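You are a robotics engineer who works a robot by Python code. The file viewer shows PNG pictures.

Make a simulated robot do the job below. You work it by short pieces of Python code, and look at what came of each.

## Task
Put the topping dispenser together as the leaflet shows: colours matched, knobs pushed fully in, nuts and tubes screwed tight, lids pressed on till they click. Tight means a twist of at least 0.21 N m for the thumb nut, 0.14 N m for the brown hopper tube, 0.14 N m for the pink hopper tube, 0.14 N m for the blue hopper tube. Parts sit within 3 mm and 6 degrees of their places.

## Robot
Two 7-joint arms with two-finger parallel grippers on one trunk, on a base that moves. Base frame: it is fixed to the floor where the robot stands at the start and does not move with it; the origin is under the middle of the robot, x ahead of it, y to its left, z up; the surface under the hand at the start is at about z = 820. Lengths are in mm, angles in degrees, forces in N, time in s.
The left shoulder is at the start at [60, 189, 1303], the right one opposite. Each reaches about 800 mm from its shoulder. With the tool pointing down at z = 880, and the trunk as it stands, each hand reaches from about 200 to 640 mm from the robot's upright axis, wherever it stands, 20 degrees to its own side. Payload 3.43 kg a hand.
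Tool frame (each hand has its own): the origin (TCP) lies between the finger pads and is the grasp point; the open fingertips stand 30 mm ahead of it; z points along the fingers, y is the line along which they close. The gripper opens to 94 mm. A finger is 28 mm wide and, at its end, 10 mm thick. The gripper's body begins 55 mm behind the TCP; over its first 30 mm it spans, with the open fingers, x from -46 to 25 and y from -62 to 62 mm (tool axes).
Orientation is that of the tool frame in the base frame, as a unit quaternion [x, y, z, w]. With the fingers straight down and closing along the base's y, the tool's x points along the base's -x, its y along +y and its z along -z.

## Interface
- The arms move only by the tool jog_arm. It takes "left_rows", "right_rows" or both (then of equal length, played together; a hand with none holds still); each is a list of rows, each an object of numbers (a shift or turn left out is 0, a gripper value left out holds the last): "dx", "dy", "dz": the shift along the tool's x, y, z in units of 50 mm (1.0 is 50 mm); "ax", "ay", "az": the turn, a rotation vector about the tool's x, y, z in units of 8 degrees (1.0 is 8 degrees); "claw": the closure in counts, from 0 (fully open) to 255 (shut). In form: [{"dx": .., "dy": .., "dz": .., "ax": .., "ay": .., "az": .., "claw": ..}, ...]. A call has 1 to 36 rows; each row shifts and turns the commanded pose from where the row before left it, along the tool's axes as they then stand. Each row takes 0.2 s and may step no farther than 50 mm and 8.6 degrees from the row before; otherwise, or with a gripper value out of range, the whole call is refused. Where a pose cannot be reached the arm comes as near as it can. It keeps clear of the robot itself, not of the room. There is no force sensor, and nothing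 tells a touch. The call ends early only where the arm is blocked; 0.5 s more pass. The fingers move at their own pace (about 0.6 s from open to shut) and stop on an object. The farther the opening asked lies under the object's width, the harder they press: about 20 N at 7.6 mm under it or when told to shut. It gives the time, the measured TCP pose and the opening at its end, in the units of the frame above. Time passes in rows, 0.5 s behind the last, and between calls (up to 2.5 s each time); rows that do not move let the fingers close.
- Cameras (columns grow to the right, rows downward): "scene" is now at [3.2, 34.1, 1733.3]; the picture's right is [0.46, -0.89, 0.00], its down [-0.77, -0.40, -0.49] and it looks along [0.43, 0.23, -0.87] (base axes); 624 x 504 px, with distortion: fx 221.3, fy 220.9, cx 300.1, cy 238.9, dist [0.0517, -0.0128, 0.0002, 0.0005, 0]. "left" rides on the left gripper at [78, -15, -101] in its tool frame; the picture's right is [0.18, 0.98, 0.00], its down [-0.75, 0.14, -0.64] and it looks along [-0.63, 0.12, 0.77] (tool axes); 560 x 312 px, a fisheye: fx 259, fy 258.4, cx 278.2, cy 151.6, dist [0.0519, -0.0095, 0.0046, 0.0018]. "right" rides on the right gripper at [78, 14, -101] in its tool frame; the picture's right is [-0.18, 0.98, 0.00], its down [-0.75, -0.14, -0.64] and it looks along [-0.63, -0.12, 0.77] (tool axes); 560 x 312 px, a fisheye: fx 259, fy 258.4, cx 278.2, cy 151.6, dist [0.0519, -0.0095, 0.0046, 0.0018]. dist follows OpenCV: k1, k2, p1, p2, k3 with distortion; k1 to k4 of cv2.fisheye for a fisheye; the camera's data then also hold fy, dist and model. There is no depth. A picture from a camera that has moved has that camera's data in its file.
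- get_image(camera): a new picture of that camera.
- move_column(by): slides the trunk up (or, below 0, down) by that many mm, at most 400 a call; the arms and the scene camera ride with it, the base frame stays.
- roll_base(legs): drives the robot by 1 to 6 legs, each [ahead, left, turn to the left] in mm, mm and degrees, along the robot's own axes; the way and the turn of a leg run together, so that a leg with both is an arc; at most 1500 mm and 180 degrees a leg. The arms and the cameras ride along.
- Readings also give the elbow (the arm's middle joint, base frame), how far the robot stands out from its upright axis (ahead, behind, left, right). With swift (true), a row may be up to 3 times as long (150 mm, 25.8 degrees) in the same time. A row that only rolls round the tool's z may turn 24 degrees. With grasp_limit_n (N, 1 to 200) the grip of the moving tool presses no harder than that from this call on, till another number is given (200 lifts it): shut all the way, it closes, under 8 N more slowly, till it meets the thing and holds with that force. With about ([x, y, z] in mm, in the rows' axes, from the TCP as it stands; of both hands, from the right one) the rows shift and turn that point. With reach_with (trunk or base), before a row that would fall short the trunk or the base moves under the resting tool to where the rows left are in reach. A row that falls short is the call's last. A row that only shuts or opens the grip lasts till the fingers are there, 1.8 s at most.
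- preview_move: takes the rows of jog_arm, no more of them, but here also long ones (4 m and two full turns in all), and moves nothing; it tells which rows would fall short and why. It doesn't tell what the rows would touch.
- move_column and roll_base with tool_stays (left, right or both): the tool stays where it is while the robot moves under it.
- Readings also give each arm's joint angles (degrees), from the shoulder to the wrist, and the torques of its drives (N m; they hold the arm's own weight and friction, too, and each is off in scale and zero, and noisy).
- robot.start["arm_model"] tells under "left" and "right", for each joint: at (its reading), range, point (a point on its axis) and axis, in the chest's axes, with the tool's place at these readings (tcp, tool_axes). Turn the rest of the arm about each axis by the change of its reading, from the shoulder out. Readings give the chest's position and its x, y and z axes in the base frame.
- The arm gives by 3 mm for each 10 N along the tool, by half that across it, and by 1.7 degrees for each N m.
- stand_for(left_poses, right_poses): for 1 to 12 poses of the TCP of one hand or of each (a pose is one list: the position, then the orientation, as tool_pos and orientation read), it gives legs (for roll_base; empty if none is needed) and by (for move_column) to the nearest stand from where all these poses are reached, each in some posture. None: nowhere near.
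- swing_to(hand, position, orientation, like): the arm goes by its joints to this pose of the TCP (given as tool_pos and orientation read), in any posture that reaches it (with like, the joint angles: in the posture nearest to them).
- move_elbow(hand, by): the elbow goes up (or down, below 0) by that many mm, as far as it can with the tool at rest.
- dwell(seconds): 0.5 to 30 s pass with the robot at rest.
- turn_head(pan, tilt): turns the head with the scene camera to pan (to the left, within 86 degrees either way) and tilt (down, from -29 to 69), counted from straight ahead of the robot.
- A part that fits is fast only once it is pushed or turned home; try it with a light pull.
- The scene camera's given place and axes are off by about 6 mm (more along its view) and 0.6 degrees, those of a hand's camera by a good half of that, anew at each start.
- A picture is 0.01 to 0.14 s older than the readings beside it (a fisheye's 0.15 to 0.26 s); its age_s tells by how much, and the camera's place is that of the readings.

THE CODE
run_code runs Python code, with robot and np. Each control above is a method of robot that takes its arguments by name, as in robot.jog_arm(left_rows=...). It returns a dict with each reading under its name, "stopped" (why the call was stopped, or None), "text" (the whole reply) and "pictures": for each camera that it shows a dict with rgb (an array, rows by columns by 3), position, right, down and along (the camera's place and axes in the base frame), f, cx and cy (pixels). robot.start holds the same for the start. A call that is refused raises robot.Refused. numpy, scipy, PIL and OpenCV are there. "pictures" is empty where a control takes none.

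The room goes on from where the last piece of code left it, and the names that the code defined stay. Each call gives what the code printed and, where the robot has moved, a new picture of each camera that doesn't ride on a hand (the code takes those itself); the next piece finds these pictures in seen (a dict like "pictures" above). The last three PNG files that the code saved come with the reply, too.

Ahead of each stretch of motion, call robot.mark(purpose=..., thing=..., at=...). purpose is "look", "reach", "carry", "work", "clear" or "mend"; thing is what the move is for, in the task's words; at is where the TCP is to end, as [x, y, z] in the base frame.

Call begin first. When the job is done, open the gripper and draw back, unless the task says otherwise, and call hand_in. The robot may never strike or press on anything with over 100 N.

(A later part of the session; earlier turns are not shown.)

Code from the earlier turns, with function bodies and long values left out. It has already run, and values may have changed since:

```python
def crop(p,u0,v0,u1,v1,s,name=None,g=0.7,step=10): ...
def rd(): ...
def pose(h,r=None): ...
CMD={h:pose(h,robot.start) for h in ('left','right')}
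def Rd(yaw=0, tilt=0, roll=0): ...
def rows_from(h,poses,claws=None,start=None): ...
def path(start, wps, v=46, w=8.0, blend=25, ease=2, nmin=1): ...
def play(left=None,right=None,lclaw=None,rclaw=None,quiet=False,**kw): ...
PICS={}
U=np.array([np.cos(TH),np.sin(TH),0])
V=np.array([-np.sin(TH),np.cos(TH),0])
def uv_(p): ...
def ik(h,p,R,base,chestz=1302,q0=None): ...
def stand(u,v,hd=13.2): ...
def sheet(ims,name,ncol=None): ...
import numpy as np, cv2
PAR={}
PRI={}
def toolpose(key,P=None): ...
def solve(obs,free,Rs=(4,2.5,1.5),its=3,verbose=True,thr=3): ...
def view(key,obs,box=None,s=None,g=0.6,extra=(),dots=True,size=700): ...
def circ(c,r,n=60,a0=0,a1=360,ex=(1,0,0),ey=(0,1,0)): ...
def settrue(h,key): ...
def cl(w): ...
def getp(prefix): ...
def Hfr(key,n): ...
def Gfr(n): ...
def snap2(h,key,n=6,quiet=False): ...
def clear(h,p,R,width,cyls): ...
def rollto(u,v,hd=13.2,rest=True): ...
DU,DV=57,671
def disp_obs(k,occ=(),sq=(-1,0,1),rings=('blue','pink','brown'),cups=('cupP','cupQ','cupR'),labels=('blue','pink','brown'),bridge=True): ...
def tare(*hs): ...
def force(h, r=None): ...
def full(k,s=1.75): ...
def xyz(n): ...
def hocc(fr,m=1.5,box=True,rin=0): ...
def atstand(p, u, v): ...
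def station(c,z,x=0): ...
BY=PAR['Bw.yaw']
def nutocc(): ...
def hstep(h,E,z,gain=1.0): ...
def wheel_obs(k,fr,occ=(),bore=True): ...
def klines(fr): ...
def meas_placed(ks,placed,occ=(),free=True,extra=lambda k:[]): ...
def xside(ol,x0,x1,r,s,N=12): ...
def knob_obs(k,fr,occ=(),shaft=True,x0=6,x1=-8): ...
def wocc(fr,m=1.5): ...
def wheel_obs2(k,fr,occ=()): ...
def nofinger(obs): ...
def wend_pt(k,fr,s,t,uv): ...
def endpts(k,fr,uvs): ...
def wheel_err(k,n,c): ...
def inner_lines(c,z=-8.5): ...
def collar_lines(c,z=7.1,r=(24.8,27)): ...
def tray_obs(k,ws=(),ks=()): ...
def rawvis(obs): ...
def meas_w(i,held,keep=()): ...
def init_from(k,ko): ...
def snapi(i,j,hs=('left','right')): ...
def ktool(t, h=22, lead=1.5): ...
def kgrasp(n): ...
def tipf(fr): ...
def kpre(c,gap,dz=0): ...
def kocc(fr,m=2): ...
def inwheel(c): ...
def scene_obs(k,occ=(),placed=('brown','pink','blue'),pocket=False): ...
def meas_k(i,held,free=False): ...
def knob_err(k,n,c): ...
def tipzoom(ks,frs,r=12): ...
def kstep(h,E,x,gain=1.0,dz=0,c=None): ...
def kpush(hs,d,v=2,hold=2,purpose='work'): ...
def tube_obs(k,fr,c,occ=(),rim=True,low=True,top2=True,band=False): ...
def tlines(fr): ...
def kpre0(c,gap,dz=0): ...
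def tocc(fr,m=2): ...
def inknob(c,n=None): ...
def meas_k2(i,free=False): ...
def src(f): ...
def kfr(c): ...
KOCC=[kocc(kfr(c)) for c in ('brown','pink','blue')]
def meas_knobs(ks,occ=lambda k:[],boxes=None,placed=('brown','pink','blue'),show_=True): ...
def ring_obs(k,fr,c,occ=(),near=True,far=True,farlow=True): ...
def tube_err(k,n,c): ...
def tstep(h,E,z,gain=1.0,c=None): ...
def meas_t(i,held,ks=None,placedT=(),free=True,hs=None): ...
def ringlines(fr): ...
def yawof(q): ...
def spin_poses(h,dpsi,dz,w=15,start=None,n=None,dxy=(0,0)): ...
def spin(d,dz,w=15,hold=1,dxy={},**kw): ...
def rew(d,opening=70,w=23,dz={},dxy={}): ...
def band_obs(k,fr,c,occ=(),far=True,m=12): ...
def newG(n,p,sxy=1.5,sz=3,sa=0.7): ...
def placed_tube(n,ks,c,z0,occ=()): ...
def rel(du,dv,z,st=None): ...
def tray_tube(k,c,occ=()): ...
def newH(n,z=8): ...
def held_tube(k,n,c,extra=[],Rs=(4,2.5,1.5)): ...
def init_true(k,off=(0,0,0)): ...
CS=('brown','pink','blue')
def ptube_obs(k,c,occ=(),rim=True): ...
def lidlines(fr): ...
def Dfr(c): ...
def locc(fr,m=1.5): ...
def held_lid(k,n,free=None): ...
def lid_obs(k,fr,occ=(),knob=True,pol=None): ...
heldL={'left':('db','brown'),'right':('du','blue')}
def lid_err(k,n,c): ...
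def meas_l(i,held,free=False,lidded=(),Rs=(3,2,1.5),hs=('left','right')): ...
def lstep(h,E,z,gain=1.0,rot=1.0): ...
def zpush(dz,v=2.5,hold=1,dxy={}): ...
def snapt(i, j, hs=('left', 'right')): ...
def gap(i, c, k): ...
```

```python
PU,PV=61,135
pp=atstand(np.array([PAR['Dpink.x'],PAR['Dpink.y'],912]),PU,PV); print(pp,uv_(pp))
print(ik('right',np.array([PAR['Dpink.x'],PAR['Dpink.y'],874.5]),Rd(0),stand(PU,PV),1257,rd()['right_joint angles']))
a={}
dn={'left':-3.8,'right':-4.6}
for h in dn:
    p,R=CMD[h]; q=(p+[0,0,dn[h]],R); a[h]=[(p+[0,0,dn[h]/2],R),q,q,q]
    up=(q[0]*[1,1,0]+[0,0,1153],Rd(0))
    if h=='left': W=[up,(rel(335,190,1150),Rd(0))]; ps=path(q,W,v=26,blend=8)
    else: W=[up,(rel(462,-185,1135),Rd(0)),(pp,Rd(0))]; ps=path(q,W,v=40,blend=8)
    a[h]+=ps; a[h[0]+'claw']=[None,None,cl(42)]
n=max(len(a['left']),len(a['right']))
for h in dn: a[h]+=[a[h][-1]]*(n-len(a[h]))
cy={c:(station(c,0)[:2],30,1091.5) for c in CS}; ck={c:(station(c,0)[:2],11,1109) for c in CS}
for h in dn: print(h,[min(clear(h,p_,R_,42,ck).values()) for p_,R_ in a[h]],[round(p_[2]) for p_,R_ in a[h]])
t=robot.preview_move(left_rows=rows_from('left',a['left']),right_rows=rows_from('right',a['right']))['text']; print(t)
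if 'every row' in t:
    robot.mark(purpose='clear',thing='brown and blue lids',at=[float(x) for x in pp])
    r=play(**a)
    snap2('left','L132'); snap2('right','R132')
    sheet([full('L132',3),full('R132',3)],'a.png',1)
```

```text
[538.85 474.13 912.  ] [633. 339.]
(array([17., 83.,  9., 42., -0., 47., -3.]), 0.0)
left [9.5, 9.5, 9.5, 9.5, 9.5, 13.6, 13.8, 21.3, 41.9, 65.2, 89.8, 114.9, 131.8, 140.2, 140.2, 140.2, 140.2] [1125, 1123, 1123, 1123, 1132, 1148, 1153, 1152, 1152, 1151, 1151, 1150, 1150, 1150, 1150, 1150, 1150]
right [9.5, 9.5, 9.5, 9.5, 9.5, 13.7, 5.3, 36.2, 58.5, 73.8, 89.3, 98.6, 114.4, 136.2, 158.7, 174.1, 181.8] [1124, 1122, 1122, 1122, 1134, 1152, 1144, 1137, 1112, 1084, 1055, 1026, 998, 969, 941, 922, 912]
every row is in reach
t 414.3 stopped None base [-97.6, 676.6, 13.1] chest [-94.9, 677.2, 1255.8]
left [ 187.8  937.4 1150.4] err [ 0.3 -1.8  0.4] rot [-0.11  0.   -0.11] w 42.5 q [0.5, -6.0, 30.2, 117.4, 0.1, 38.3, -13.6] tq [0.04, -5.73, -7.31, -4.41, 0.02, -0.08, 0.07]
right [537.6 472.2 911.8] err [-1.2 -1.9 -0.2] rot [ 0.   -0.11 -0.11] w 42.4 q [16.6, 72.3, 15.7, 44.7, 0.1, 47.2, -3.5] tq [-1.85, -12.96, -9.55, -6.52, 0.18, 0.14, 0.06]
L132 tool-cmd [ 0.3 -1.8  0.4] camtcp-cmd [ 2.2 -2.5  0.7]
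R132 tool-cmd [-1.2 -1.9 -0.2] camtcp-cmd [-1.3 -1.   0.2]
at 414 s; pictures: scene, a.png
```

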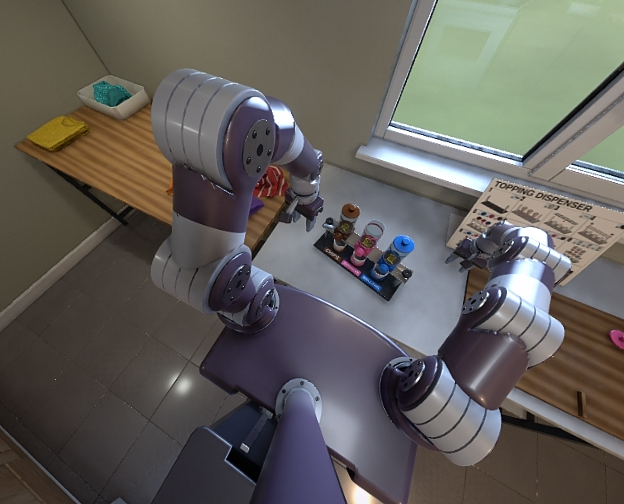

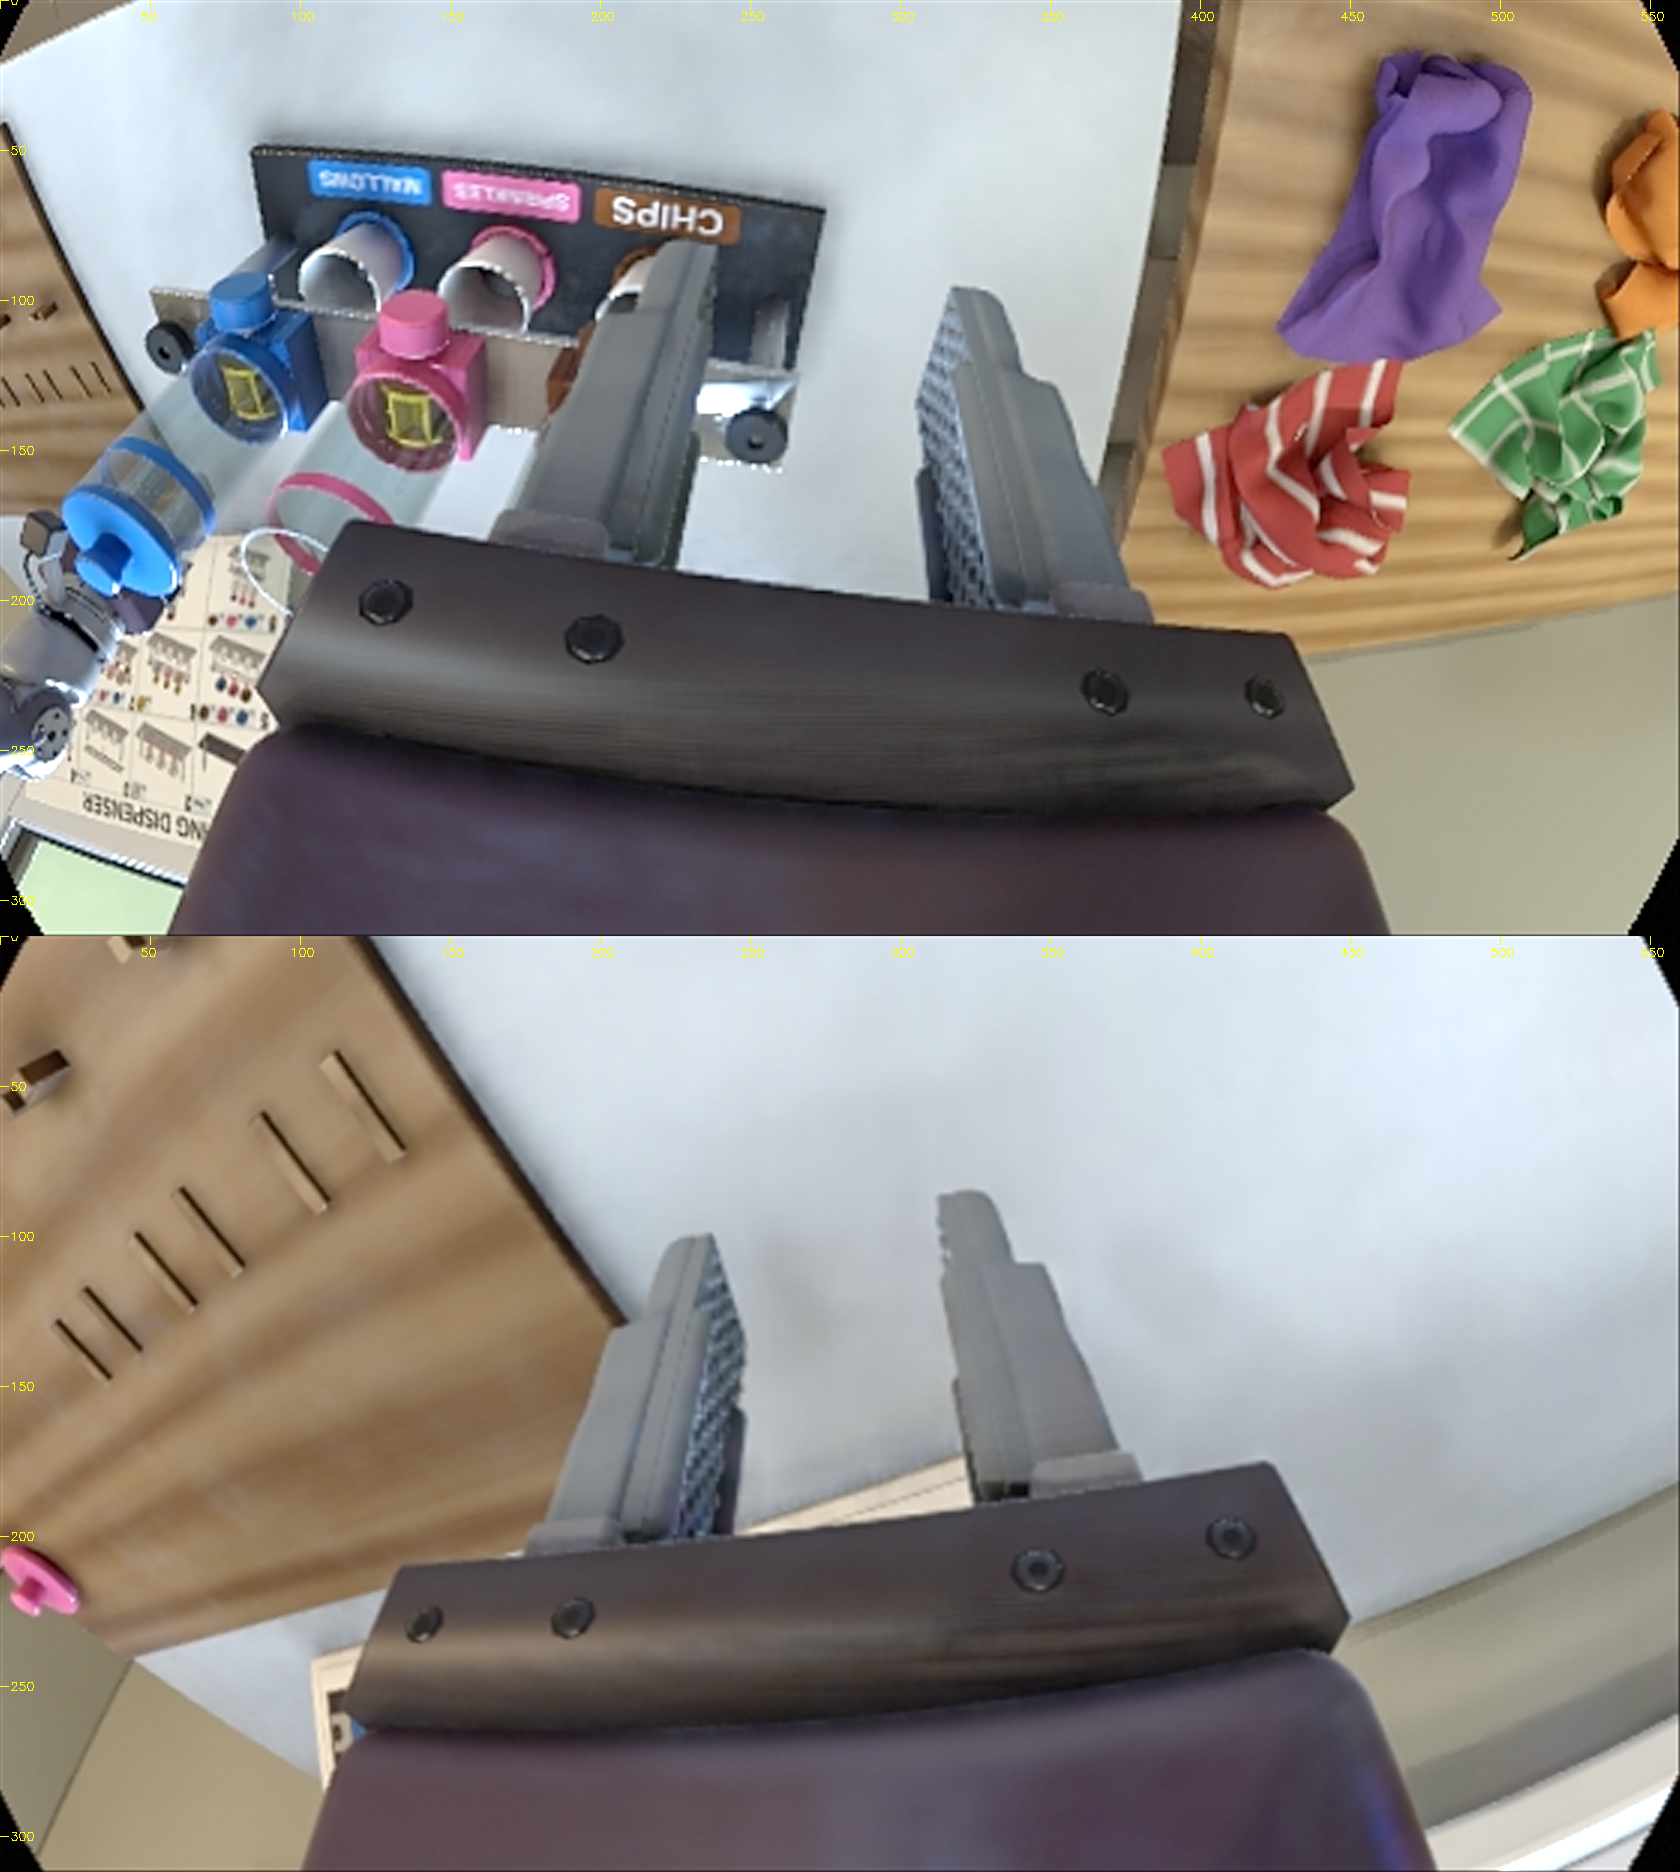

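```python
def Lfr(c): return lambda P,X:Gfr('P'+c)(P,np.array(X,float)+[0,0,P['Lm.t']+P['G'+c+'.gap']])
for c in CS: PAR['G'+c+'.gap']=0.3; PRI['G'+c+'.gap']=(0.3,2)
k='L132'; init_true(k,(1.0,-1.5,0.4))
lo=[locc(Lfr(c)) for c in ('brown','blue')]
O=disp_obs(k,nutocc()+KOCC+lo+[tocc(Gfr('P'+c),1) for c in CS]+[hocc(Gfr('W'+c),4) for c in CS],sq=()); solve(O,[k],Rs=(3,2,1.5),verbose=False)
print('true-cmd',np.round(toolpose(k)[0]-PICS[k]['cmd'][0],2),'true-read',np.round(toolpose(k)[0]-PICS[k]['tool'][0],2))
O=scene_obs(k,KOCC+lo+[tocc(Gfr('P'+c),1) for c in CS])
for c in ('pink','blue'): O+=ptube_obs(k,c,occ=lo,rim=False)
solve(O,['Wblue','Wpink','Pblue','Ppink'],Rs=(2,1.5),verbose=False)
for c in ('pink','blue'): print(c,np.round(xyz('P'+c)-station(c,0),2),'housing',np.round(xyz('W'+c)-station(c,0),2),round(PAR['W'+c+'.yaw']-BY,1))
B=[]
for c in ('pink','blue'): B+=knob_obs(k,kfr(c),occ=[hocc(Gfr('W'+c2),0.5) for c2 in CS],shaft=False)
solve(B,['Npink','Nblue'],Rs=(2,1.5),verbose=False); print(getp('Npink'),'|',getp('Nblue'))
sheet([view(k,O+B,(10,40,290,220),6.5,extra=lidlines(Lfr('blue')))],'a.png')
```

```text
true-cmd [ 1.19 -0.35 -0.31] true-read [ 0.85  1.43 -0.71]
pink [   0.42   -0.01 1085.91] housing [ -0.45   0.38 976.31] -2.9
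blue [   0.5    -0.   1086.04] housing [ -0.32  -0.33 976.29] -1.4
gap=4.73 y=0.06 z=0.02 | gap=4.55 y=0.07 z=-0.04
at 414 s; pictures: a.png
```

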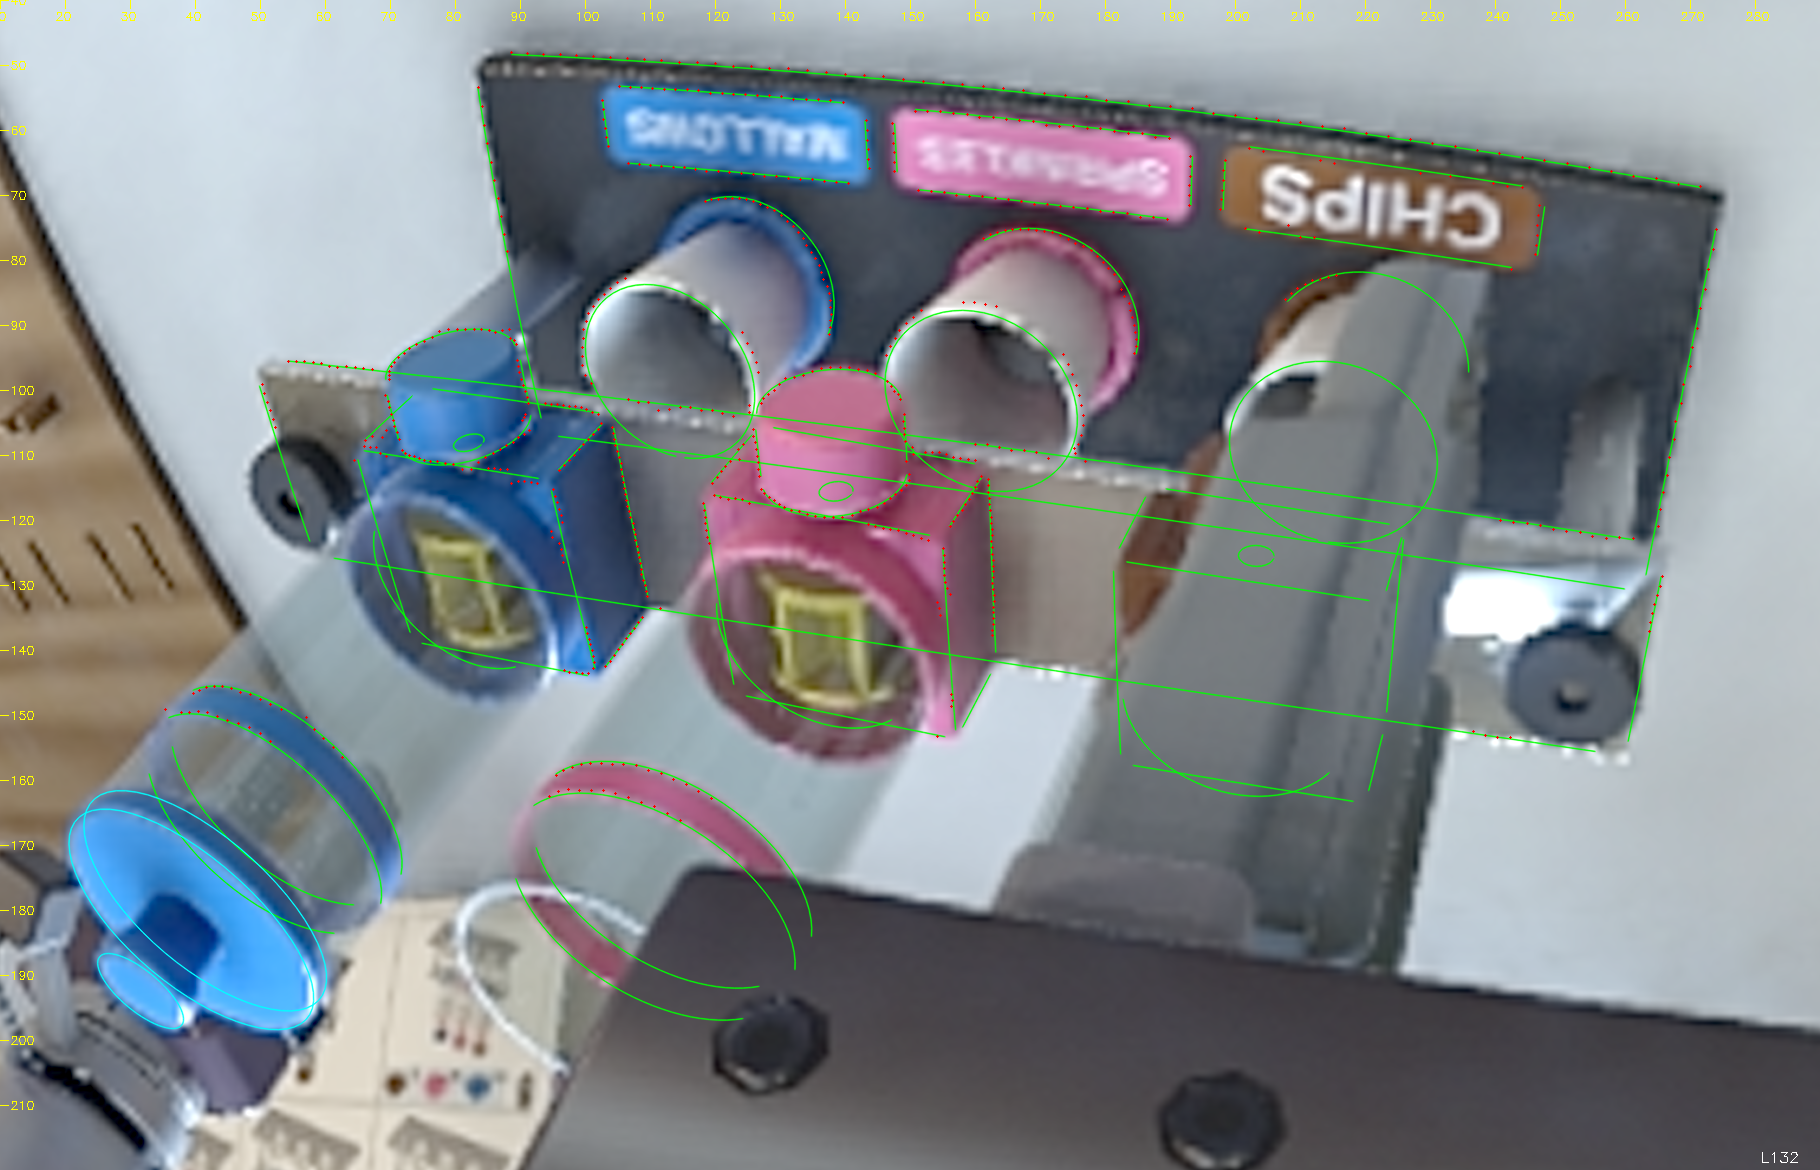

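```python
gp=np.array([PAR['Dpink.x'],PAR['Dpink.y'],874.5])
robot.mark(purpose='reach',thing='pink lid',at=[float(gp[0]),float(gp[1]),912.])
r=rollto(PU,PV)
snap2('right','R133')
k='R133'; O=lid_obs(k,Dfr('pink')); solve(O,[k],Rs=(5,3,2,1.5))
print(np.round(toolpose(k)[0]-PICS[k]['cmd'][0],2),toolpose(k)[0]-Dfr('pink')(PAR,[0,0,0]))
sheet([view(k,O,(190,10,370,150),7)],'a.png')
```

```text
at [ 60. 681.] heading 13.03
t 418.1 stopped None base [28.9, 147.5, 13.1] chest [28.9, 147.5, 1257.1]
left [ 312.8  408.9 1149.8] err [0. 0. 0.] rot [0. 0. 0.] w 42.5 q [0.5, -6.0, 30.2, 117.5, 0.1, 38.3, -13.6] tq [0.1, -5.66, -7.14, -4.33, 0.06, -0.07, 0.03]
right [663.4 -56.6 913.6] err [0. 0. 0.] rot [0. 0. 0.] w 42.4 q [16.6, 72.4, 15.5, 44.6, 0.1, 47.4, -3.5] tq [-1.91, -12.55, -9.35, -6.32, 0.24, 0.22, 0.01]
at [ 60. 137.] heading 12.91
R133 tool-cmd [0. 0. 0.] camtcp-cmd [-0.4 -1.  -1.2]
R133 x=-0.26(0.17) y=-0.42(0.13) z=-0.22(0.30) a=-0.01(0.07) b=0.00(0.07) c=0.00(0.07)
[-0.44 -0.9  -0.83] [-1.82  0.04 70.3 ]
at 418 s; pictures: scene, a.png
```

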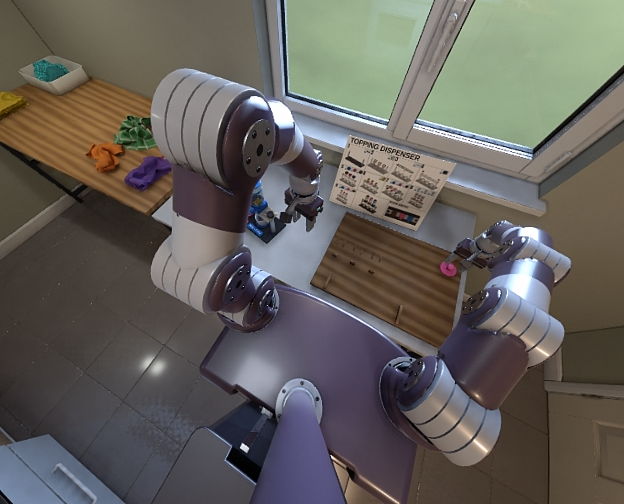

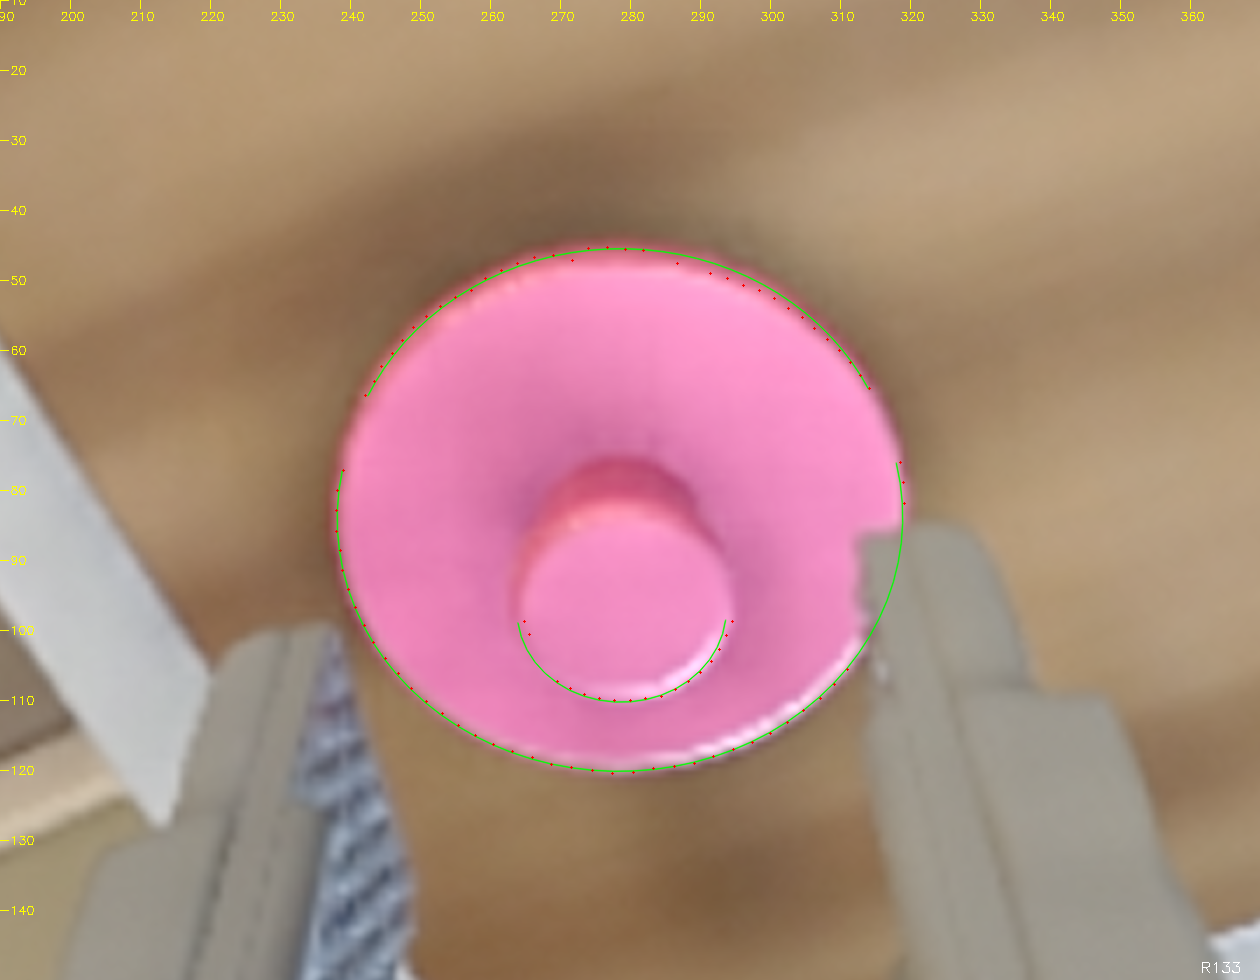

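```python
settrue('right','R133')
robot.mark(purpose='reach',thing='pink lid',at=[float(x) for x in gp])
pr=path(CMD['right'],[(gp,Rd(0))],v=20,ease=1)
r=play(right=pr+[pr[-1]]*2,rclaw=[None]*len(pr)+[None,255])
if 18<r['right_gripper_width']<23:
    cr_=rel(350,-8,1143)
    pr=path(CMD['right'],[(gp+[0,0,35],Rd(0)),(cr_,Rd(0))],v=46,blend=20)
    t=robot.preview_move(right_rows=rows_from('right',pr))['text']; print(t)
    if 'every row' in t:
        robot.mark(purpose='carry',thing='pink lid',at=[float(x) for x in cr_])
        r=play(right=pr)
snap2('right','R134')
newH('dp',32.4); PRI['dp.a']=(0,0.3); PRI['dp.b']=(0,0.3); PRI['dp.z']=(32.4,0.7)
O=lid_obs('R134',Hfr('R134','dp')); solve(O,['dp'],Rs=(1.5,1.2))
sheet([view('R134',O,(200,20,360,170),6)],'a.png')
```

```text
settrue right [-0.44 -0.9  -0.83] [-0.03  0.06 -0.01]
t 420.2 stopped None base [28.8, 147.5, 13.1] chest [29.0, 147.3, 1257.1]
right [663.7 -60.  875.1] err [-1.1 -2.5  0.6] rot [ 0.11 -0.    0.11] w 20.5 q [16.7, 80.8, 13.0, 38.6, 0.1, 47.6, -4.1] tq [-2.1, -12.4, -9.44, -6.79, 0.21, 0.31, 0.02]
every row is in reach
t 423.6 stopped None base [28.8, 147.5, 13.1] chest [26.3, 147.5, 1257.6]
right [ 370.3  219.5 1144.4] err [-1.3  0.1  1.4] rot [0.   0.   0.11] w 20.5 q [-32.0, 4.9, 30.2, 102.3, 0.1, 42.5, 44.7] tq [-2.09, -5.59, -8.01, -6.31, 0.2, 0.17, 0.03]
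R134 tool-cmd [-1.3  0.1  1.4] camtcp-cmd [-0.8 -1.   1.9]
dp x=-0.50(0.14) y=0.31(0.09) z=32.08(0.32) a=-0.01(0.29) b=-0.30(0.26) c=0.00(0.01)
at 424 s; pictures: scene, a.png
```

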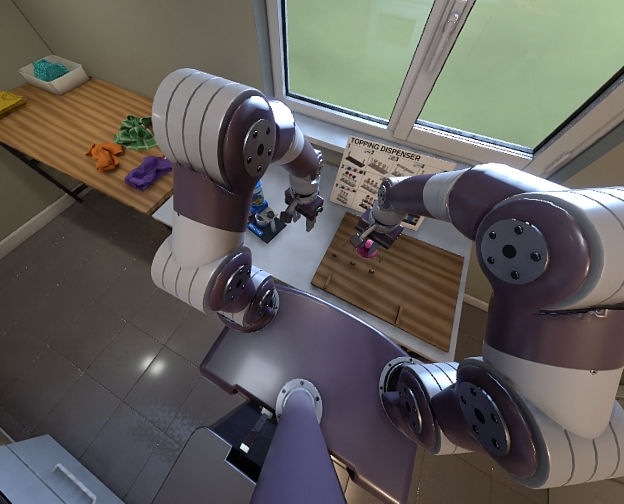

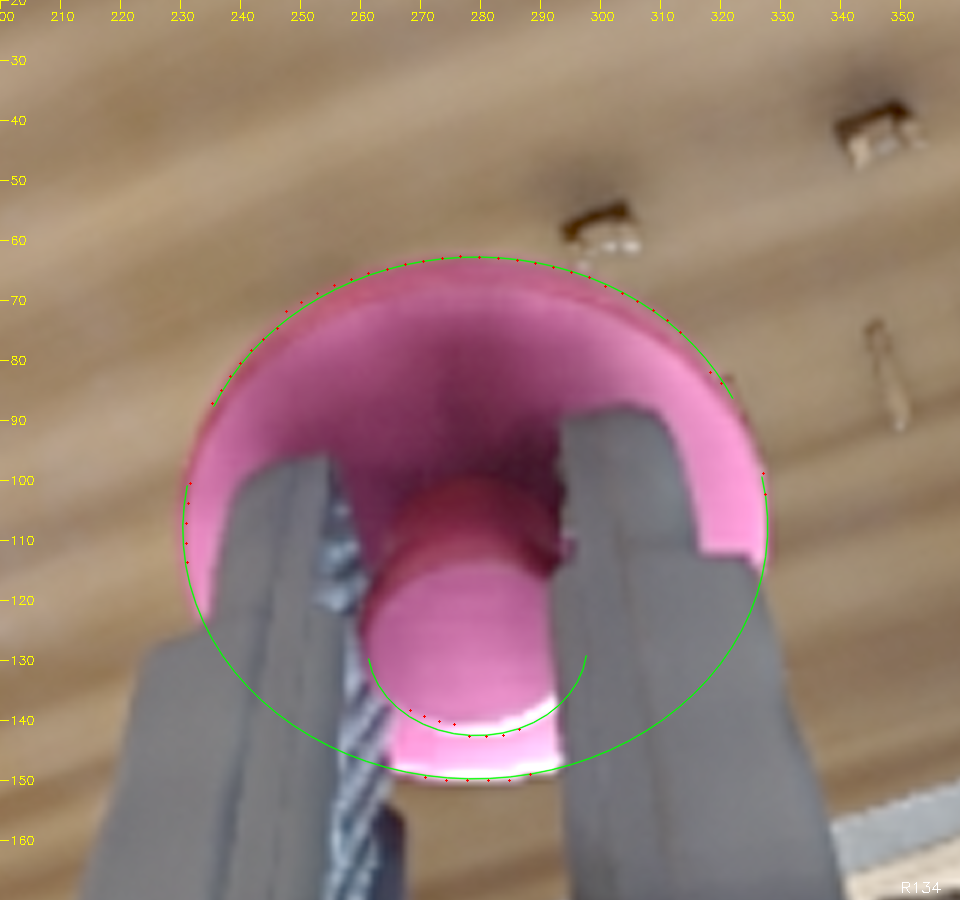

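```python
print(uv_(pose('right')[0]))
robot.mark(purpose='carry',thing='pink lid',at=[float(x) for x in (407*U+655*V)[:2]]+[1143.])
r=rollto(DU,662)
snap2('left','L135'); snap2('right','R135')
heldP={'right':('dp','pink')}
E=meas_l(135,heldP,lidded=('brown','blue'),free=True)
sheet([view('L135',PICS['L135']['obs'],(0,30,330,220),5),view('R135',PICS['R135']['obs'],(110,20,440,210),5)],'a.png',1)
```

```text
[411. 129.]
at [ 59. 137.] heading 12.91
t 427.3 stopped None base [-94.7, 663.3, 13.0] chest [-94.9, 662.3, 1257.8]
left [ 189.7  923.5 1150.1] err [0. 0. 0.] rot [0. 0. 0.] w 42.5 q [0.5, -5.8, 30.2, 117.3, 0.2, 38.3, -13.7] tq [-0.08, -5.75, -7.3, -4.34, -0.01, -0.08, 0.08]
right [ 248.   732.8 1144.5] err [0. 0. 0.] rot [0. 0. 0.] w 20.5 q [-32.0, 4.9, 30.2, 102.3, 0.0, 42.5, 44.7] tq [-1.89, -5.95, -8.25, -6.27, 0.29, 0.16, -0.01]
at [ 58. 667.] heading 13.01
L135 tool-cmd [0. 0. 0.] camtcp-cmd [ 0.8 -0.7 -0. ]
R135 tool-cmd [0. 0. 0.] camtcp-cmd [-0.1 -0.2 -1. ]
brown [   1.12    0.46 1086.07] housing [  0.76   0.61 976.24] -1.0
pink [   0.56    0.08 1086.15] housing [  0.44   0.29 976.21] -2.1
blue [   1.      0.16 1086.54] housing [ -0.02  -0.08 976.36] -1.2
R135 pink flange underside - tube top [-97.31 -34.22  20.52] rot [ 0.01 -0.34  0.  ] true-cmd [-0.41  0.95 -0.75]
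at 427 s; pictures: scene, a.png
```

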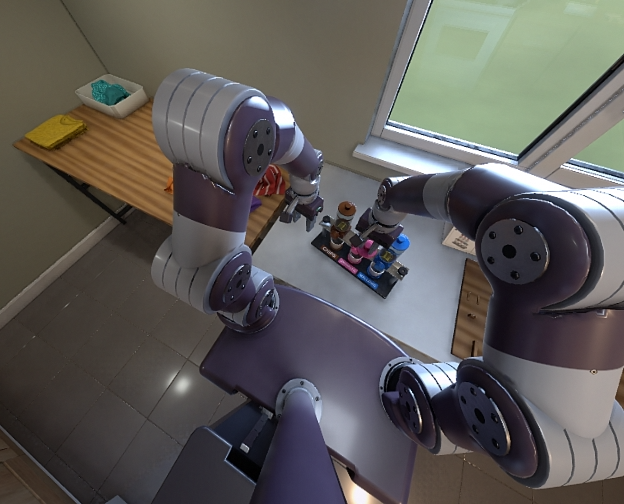

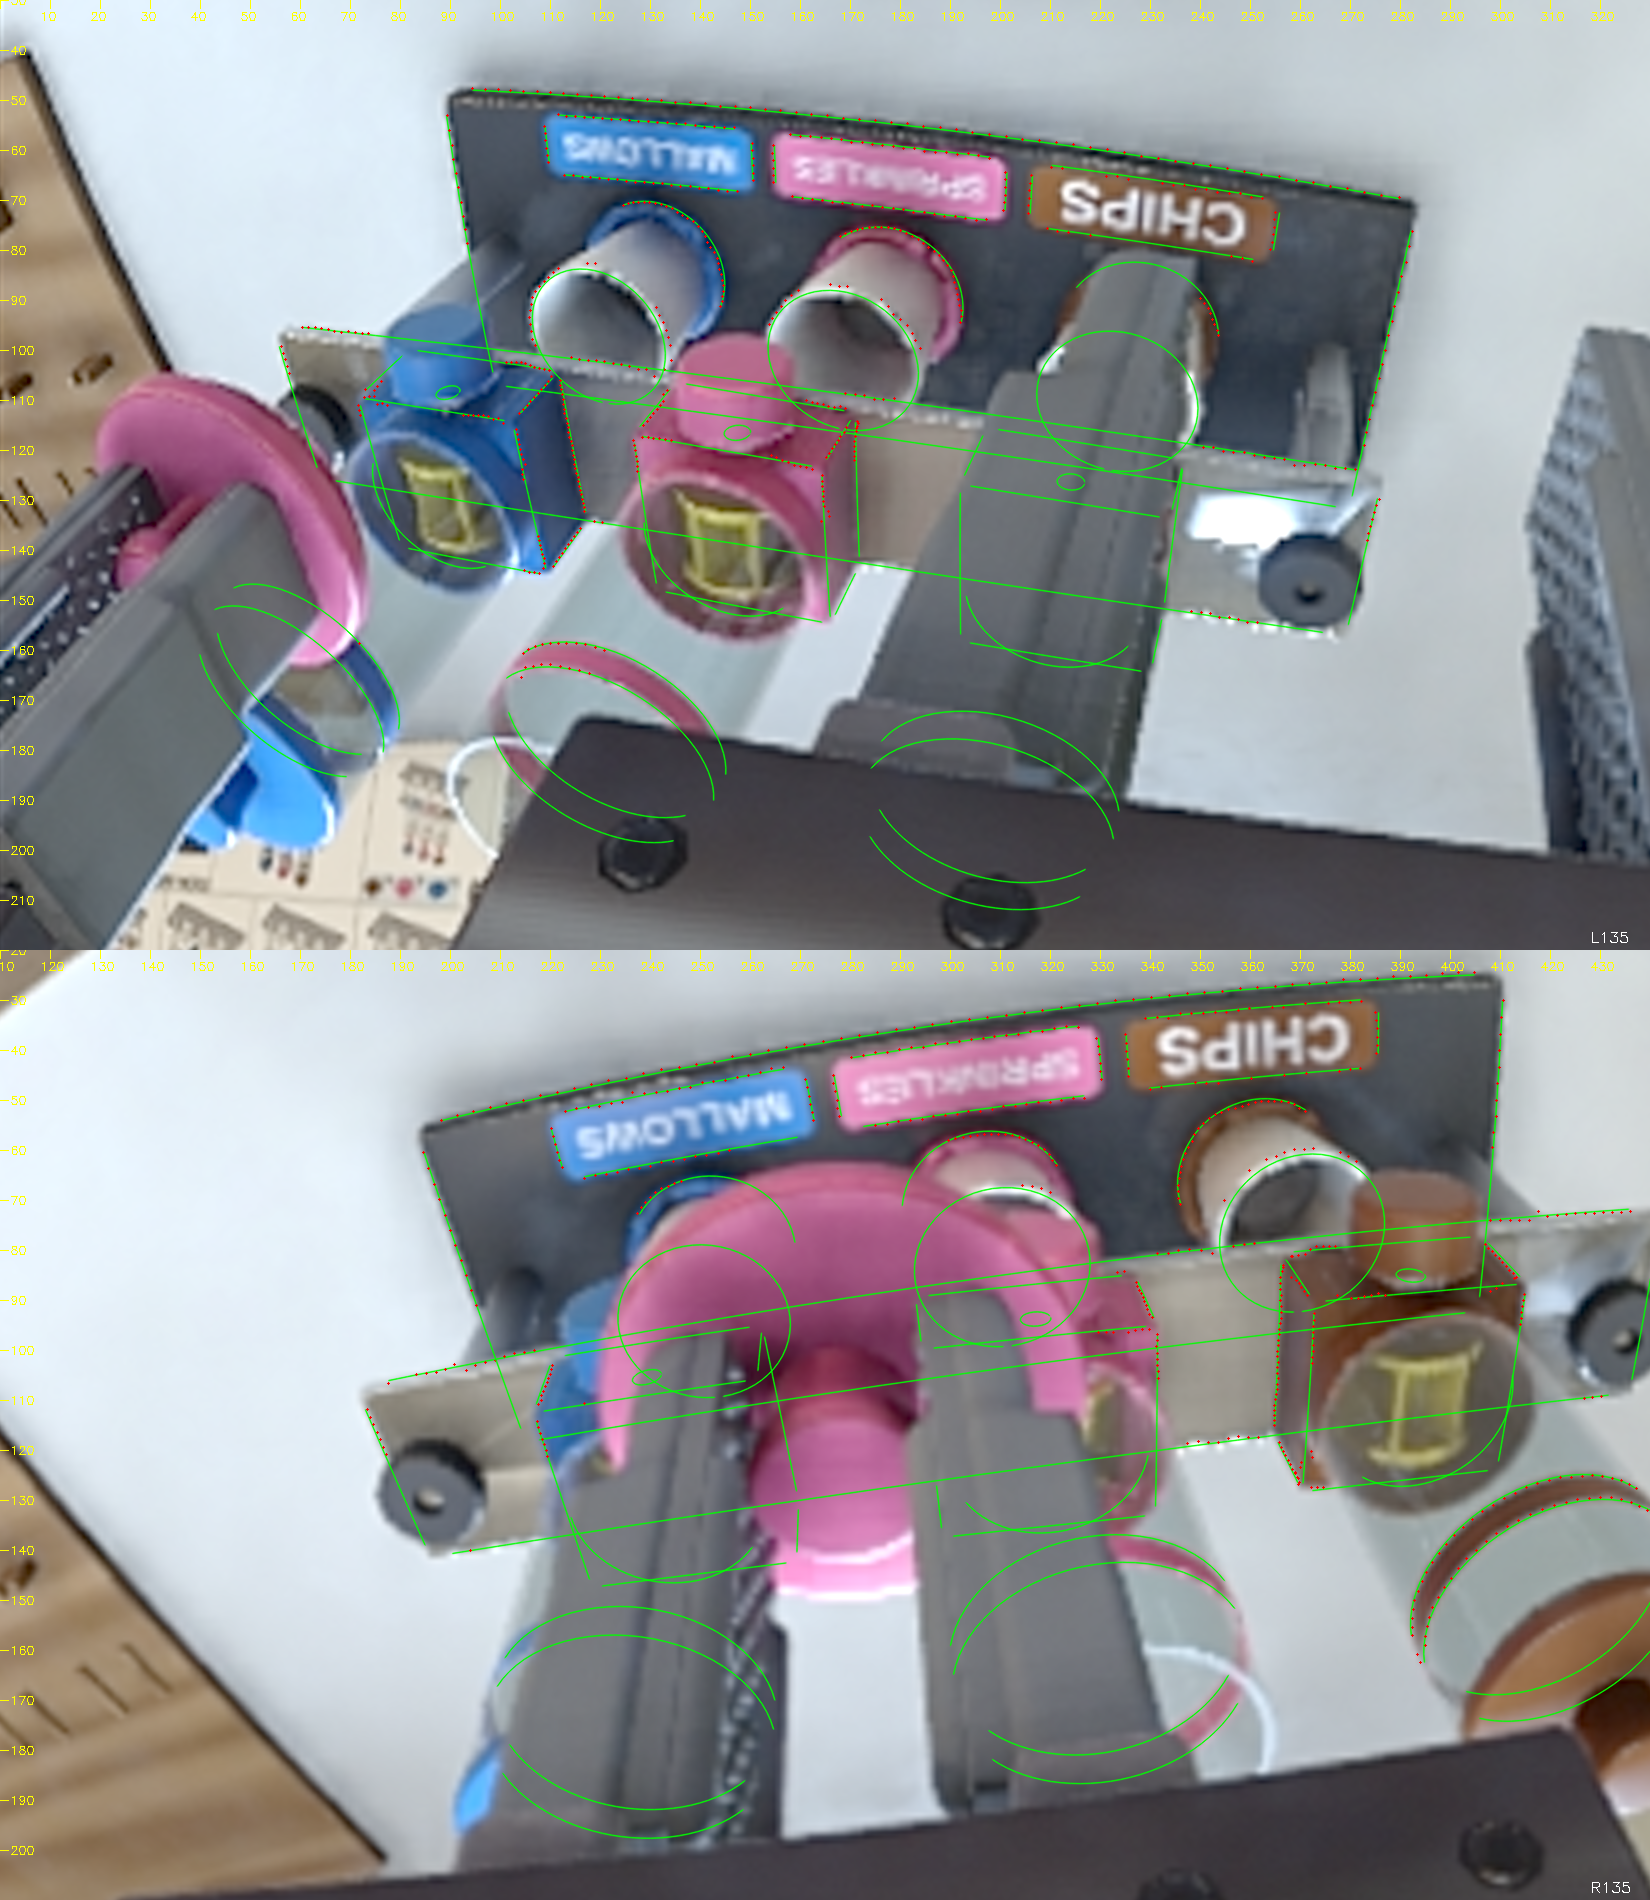

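```python
lo=[locc(Hfr('R135','dp'))]
B=[]
for k,cs in (('L135',('pink','blue')),('R135',('brown',))):
    for c in cs: B+=knob_obs(k,kfr(c),occ=lo+[hocc(Gfr('W'+c2),0.5) for c2 in CS],shaft=False)
solve(B,['N'+c for c in CS],Rs=(2,1.5),verbose=False); print([getp('N'+c) for c in CS])
tr_=lstep('right',E,11,rot=0.7)
pr=path(CMD['right'],[(tr_[0]+[-10,-2,7],tr_[1]),tr_],v=30,blend=10)
t=robot.preview_move(right_rows=rows_from('right',pr))['text']; print(t)
if 'every row' in t:
    robot.mark(purpose='carry',thing='pink lid',at=[float(x) for x in tr_[0]])
    r=play(right=pr+[pr[-1]]*2)
    snapt(136,135)
    E=meas_l(136,heldP,lidded=('brown','blue'))
    ex=lidlines(Hfr('R136','dp'))+[Gfr('Ppink')(PAR,circ([0,0,0],29.5))]
    sheet([view('L136',[],(60,130,170,220),8,extra=ex),view('R136',PICS['R136']['obs'],(120,0,440,150),5.5,extra=ex)],'a.png',1)
    tare()
```

```text
['gap=5.20 y=-0.12 z=0.00', 'gap=5.49 y=0.27 z=0.00', 'gap=4.68 y=-0.06 z=0.01']
every row is in reach
t 429.0 stopped None base [-94.7, 663.3, 13.0] chest [-94.5, 662.5, 1257.8]
right [ 345.   767.5 1134.2] err [-0.5  0.5 -0.8] rot [ 0.01 -0.24  0.  ] w 20.5 q [-26.0, 23.9, 23.9, 81.3, 0.0, 50.8, 38.8] tq [-2.33, -8.83, -8.82, -6.65, 0.23, 0.1, 0.01]
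R136 pink flange underside - tube top [ 1.4  -0.42 10.84] rot [-0.06 -0.22  0.  ] true-cmd [ 0.91  0.58 -0.91]
at 429 s; pictures: scene, a.png
```

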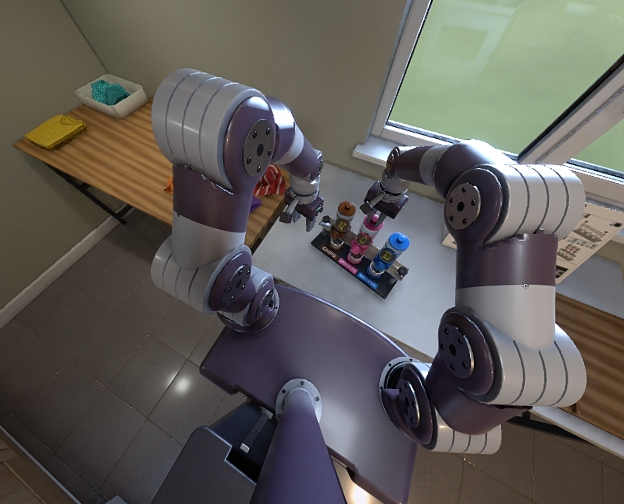

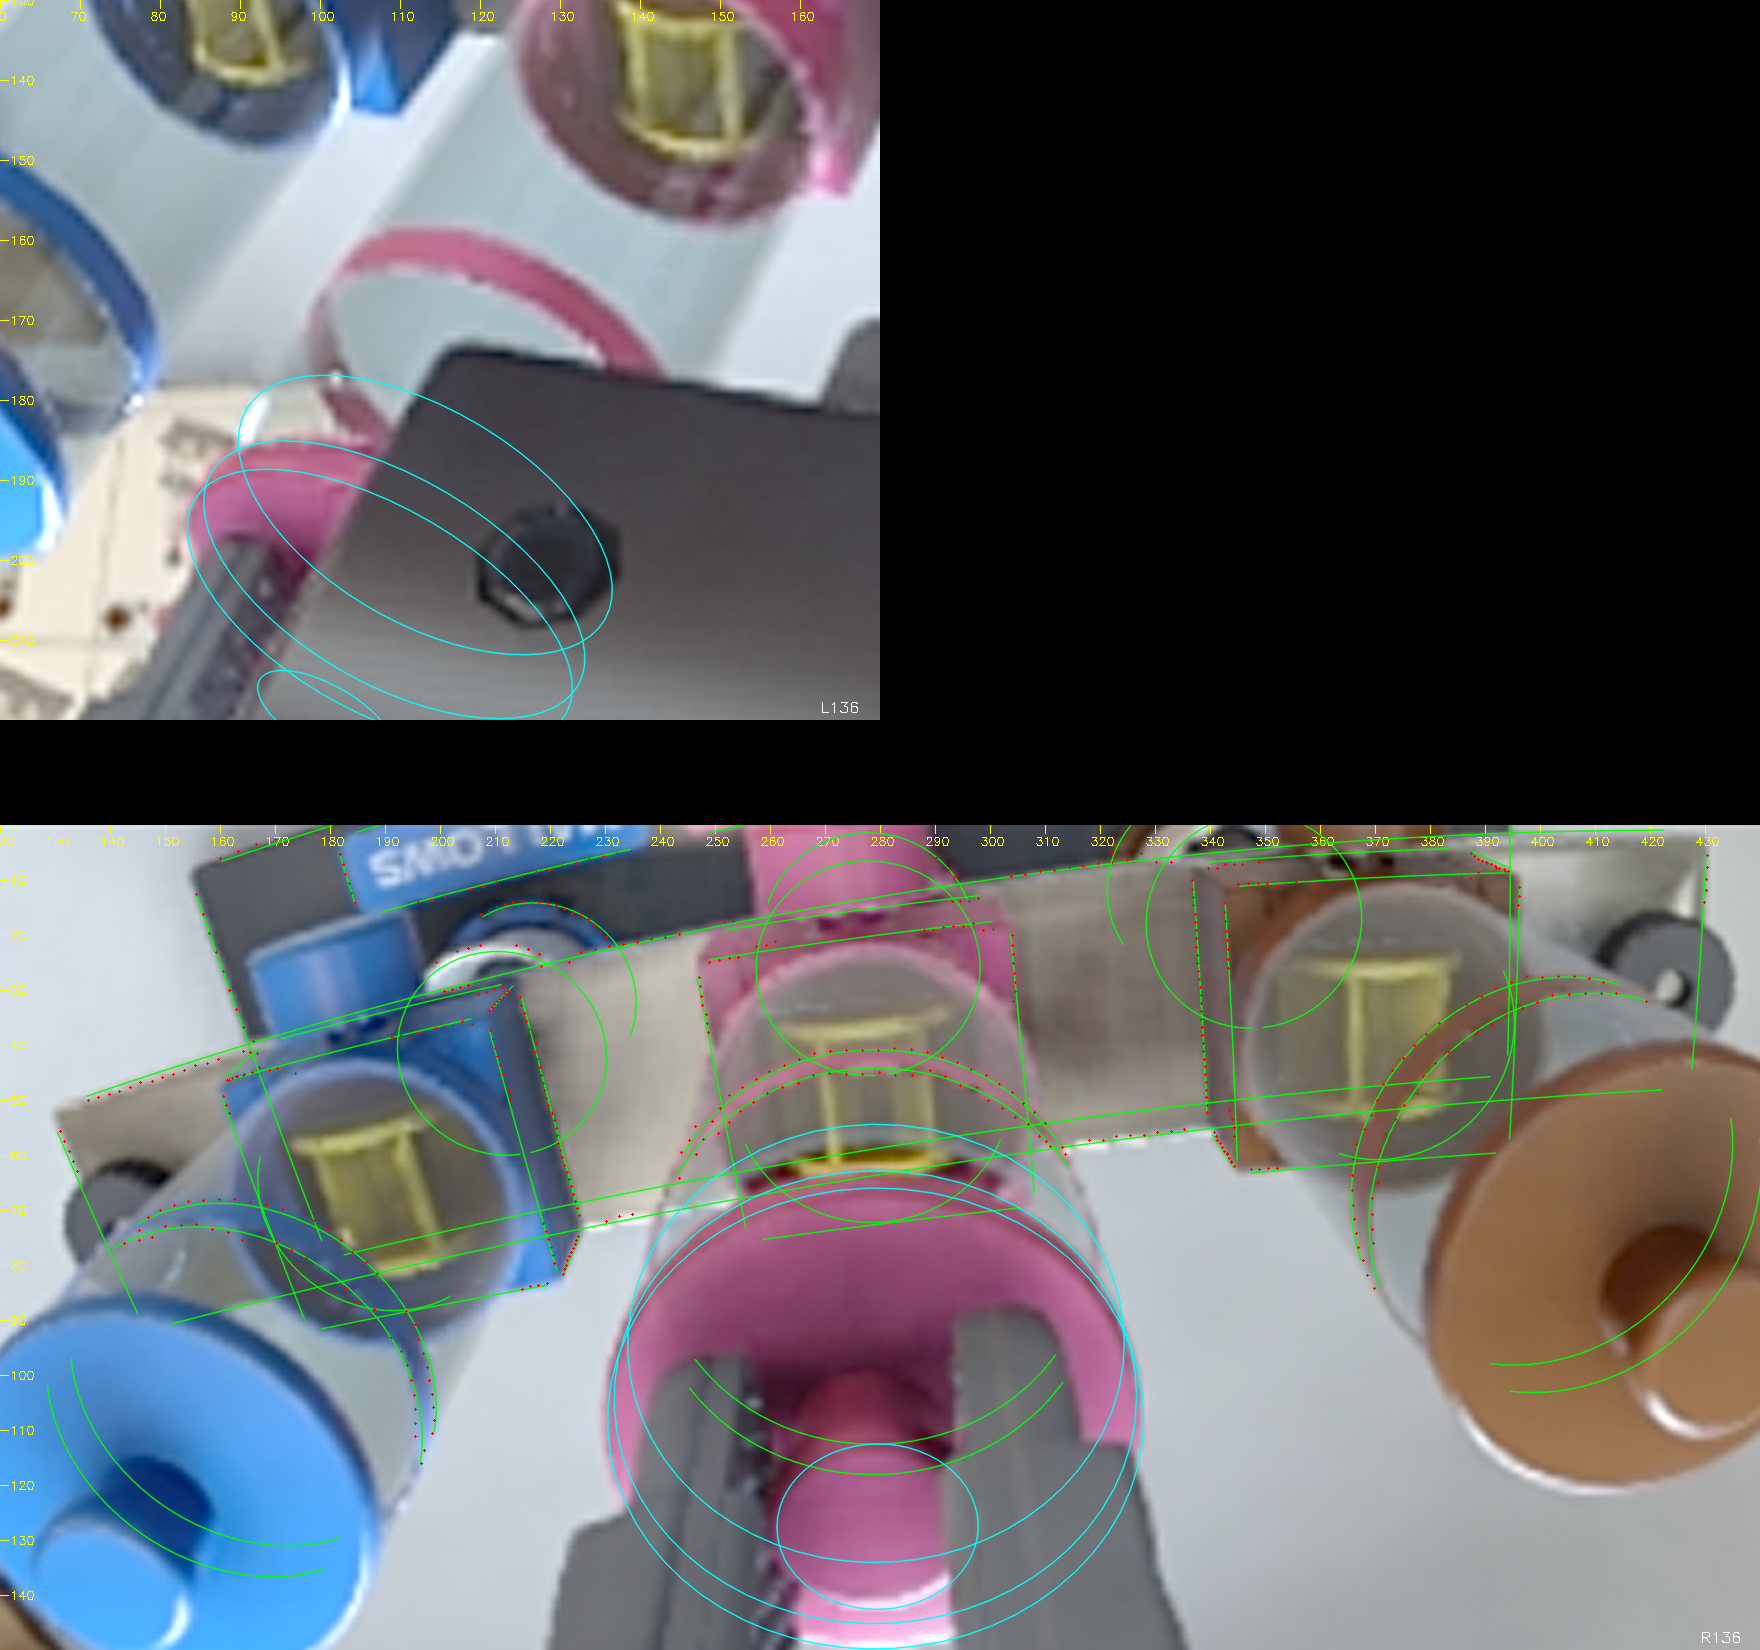

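```python
m=lstep('right',E,9.0,rot=0.7); t=lstep('right',E,3.0,rot=0.7)
pr=[m]+path(m,[t],v=3,ease=0); pr+=[pr[-1]]*2
robot.mark(purpose='carry',thing='pink lid',at=[float(x) for x in t[0]])
r=play(right=pr); w=force('right')
snapt(137,136)
E=meas_l(137,heldP,lidded=('brown','blue'))
if w[2]>-5 and E['right'][0][2]<4.5:
    robot.mark(purpose='work',thing='pink lid',at=[float(x) for x in t[0]-[0,0,2.5]])
    r=zpush({'right':-14},v=3,dxy={'right':(0.4,0)})
    snapt(138,137)
    E=meas_l(138,heldP,lidded=('brown','blue'))
    sheet([crop(PICS[k],70,145,150,210,10) for k in ('L137','L138')]+[crop(PICS[k],235,30,325,90,8.8) for k in ('R137','R138')],'a.png',2)
```

```text
t 430.5 stopped None base [-94.6, 663.3, 13.0] chest [-94.4, 662.6, 1257.8]
right [ 343.5  767.4 1125.6] err [-0.7 -0.  -1.5] rot [ 0.19 -0.04 -0.12] w 20.5 q [-26.1, 24.3, 24.5, 81.6, 0.5, 49.7, 38.5] tq [-1.75, -8.48, -9.41, -6.99, 0.19, 0.36, 0.03]
right F [ 0.5 -0.8  1.5] M [-0.05  0.19 -0.03] tq7 0.03 q7 38.5
R137 pink flange underside - tube top [-0.6  -0.24  2.53] rot [0.15 0.15 0.  ] true-cmd [ 0.44  0.23 -1.38]
right z 1124.6 err [-1.1 -0.5 11.5] w 20.5 right F [ -2.1  -2.5 -21.5] M [ 0.44 -0.44 -0.04] tq7 0.04 q7 38.6
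R138 pink flange underside - tube top [-0.24  0.26  0.55] rot [ 0.18 -0.28  0.  ] true-cmd [ 0.12  0.71 10.64]
at 432 s; pictures: scene, a.png
```

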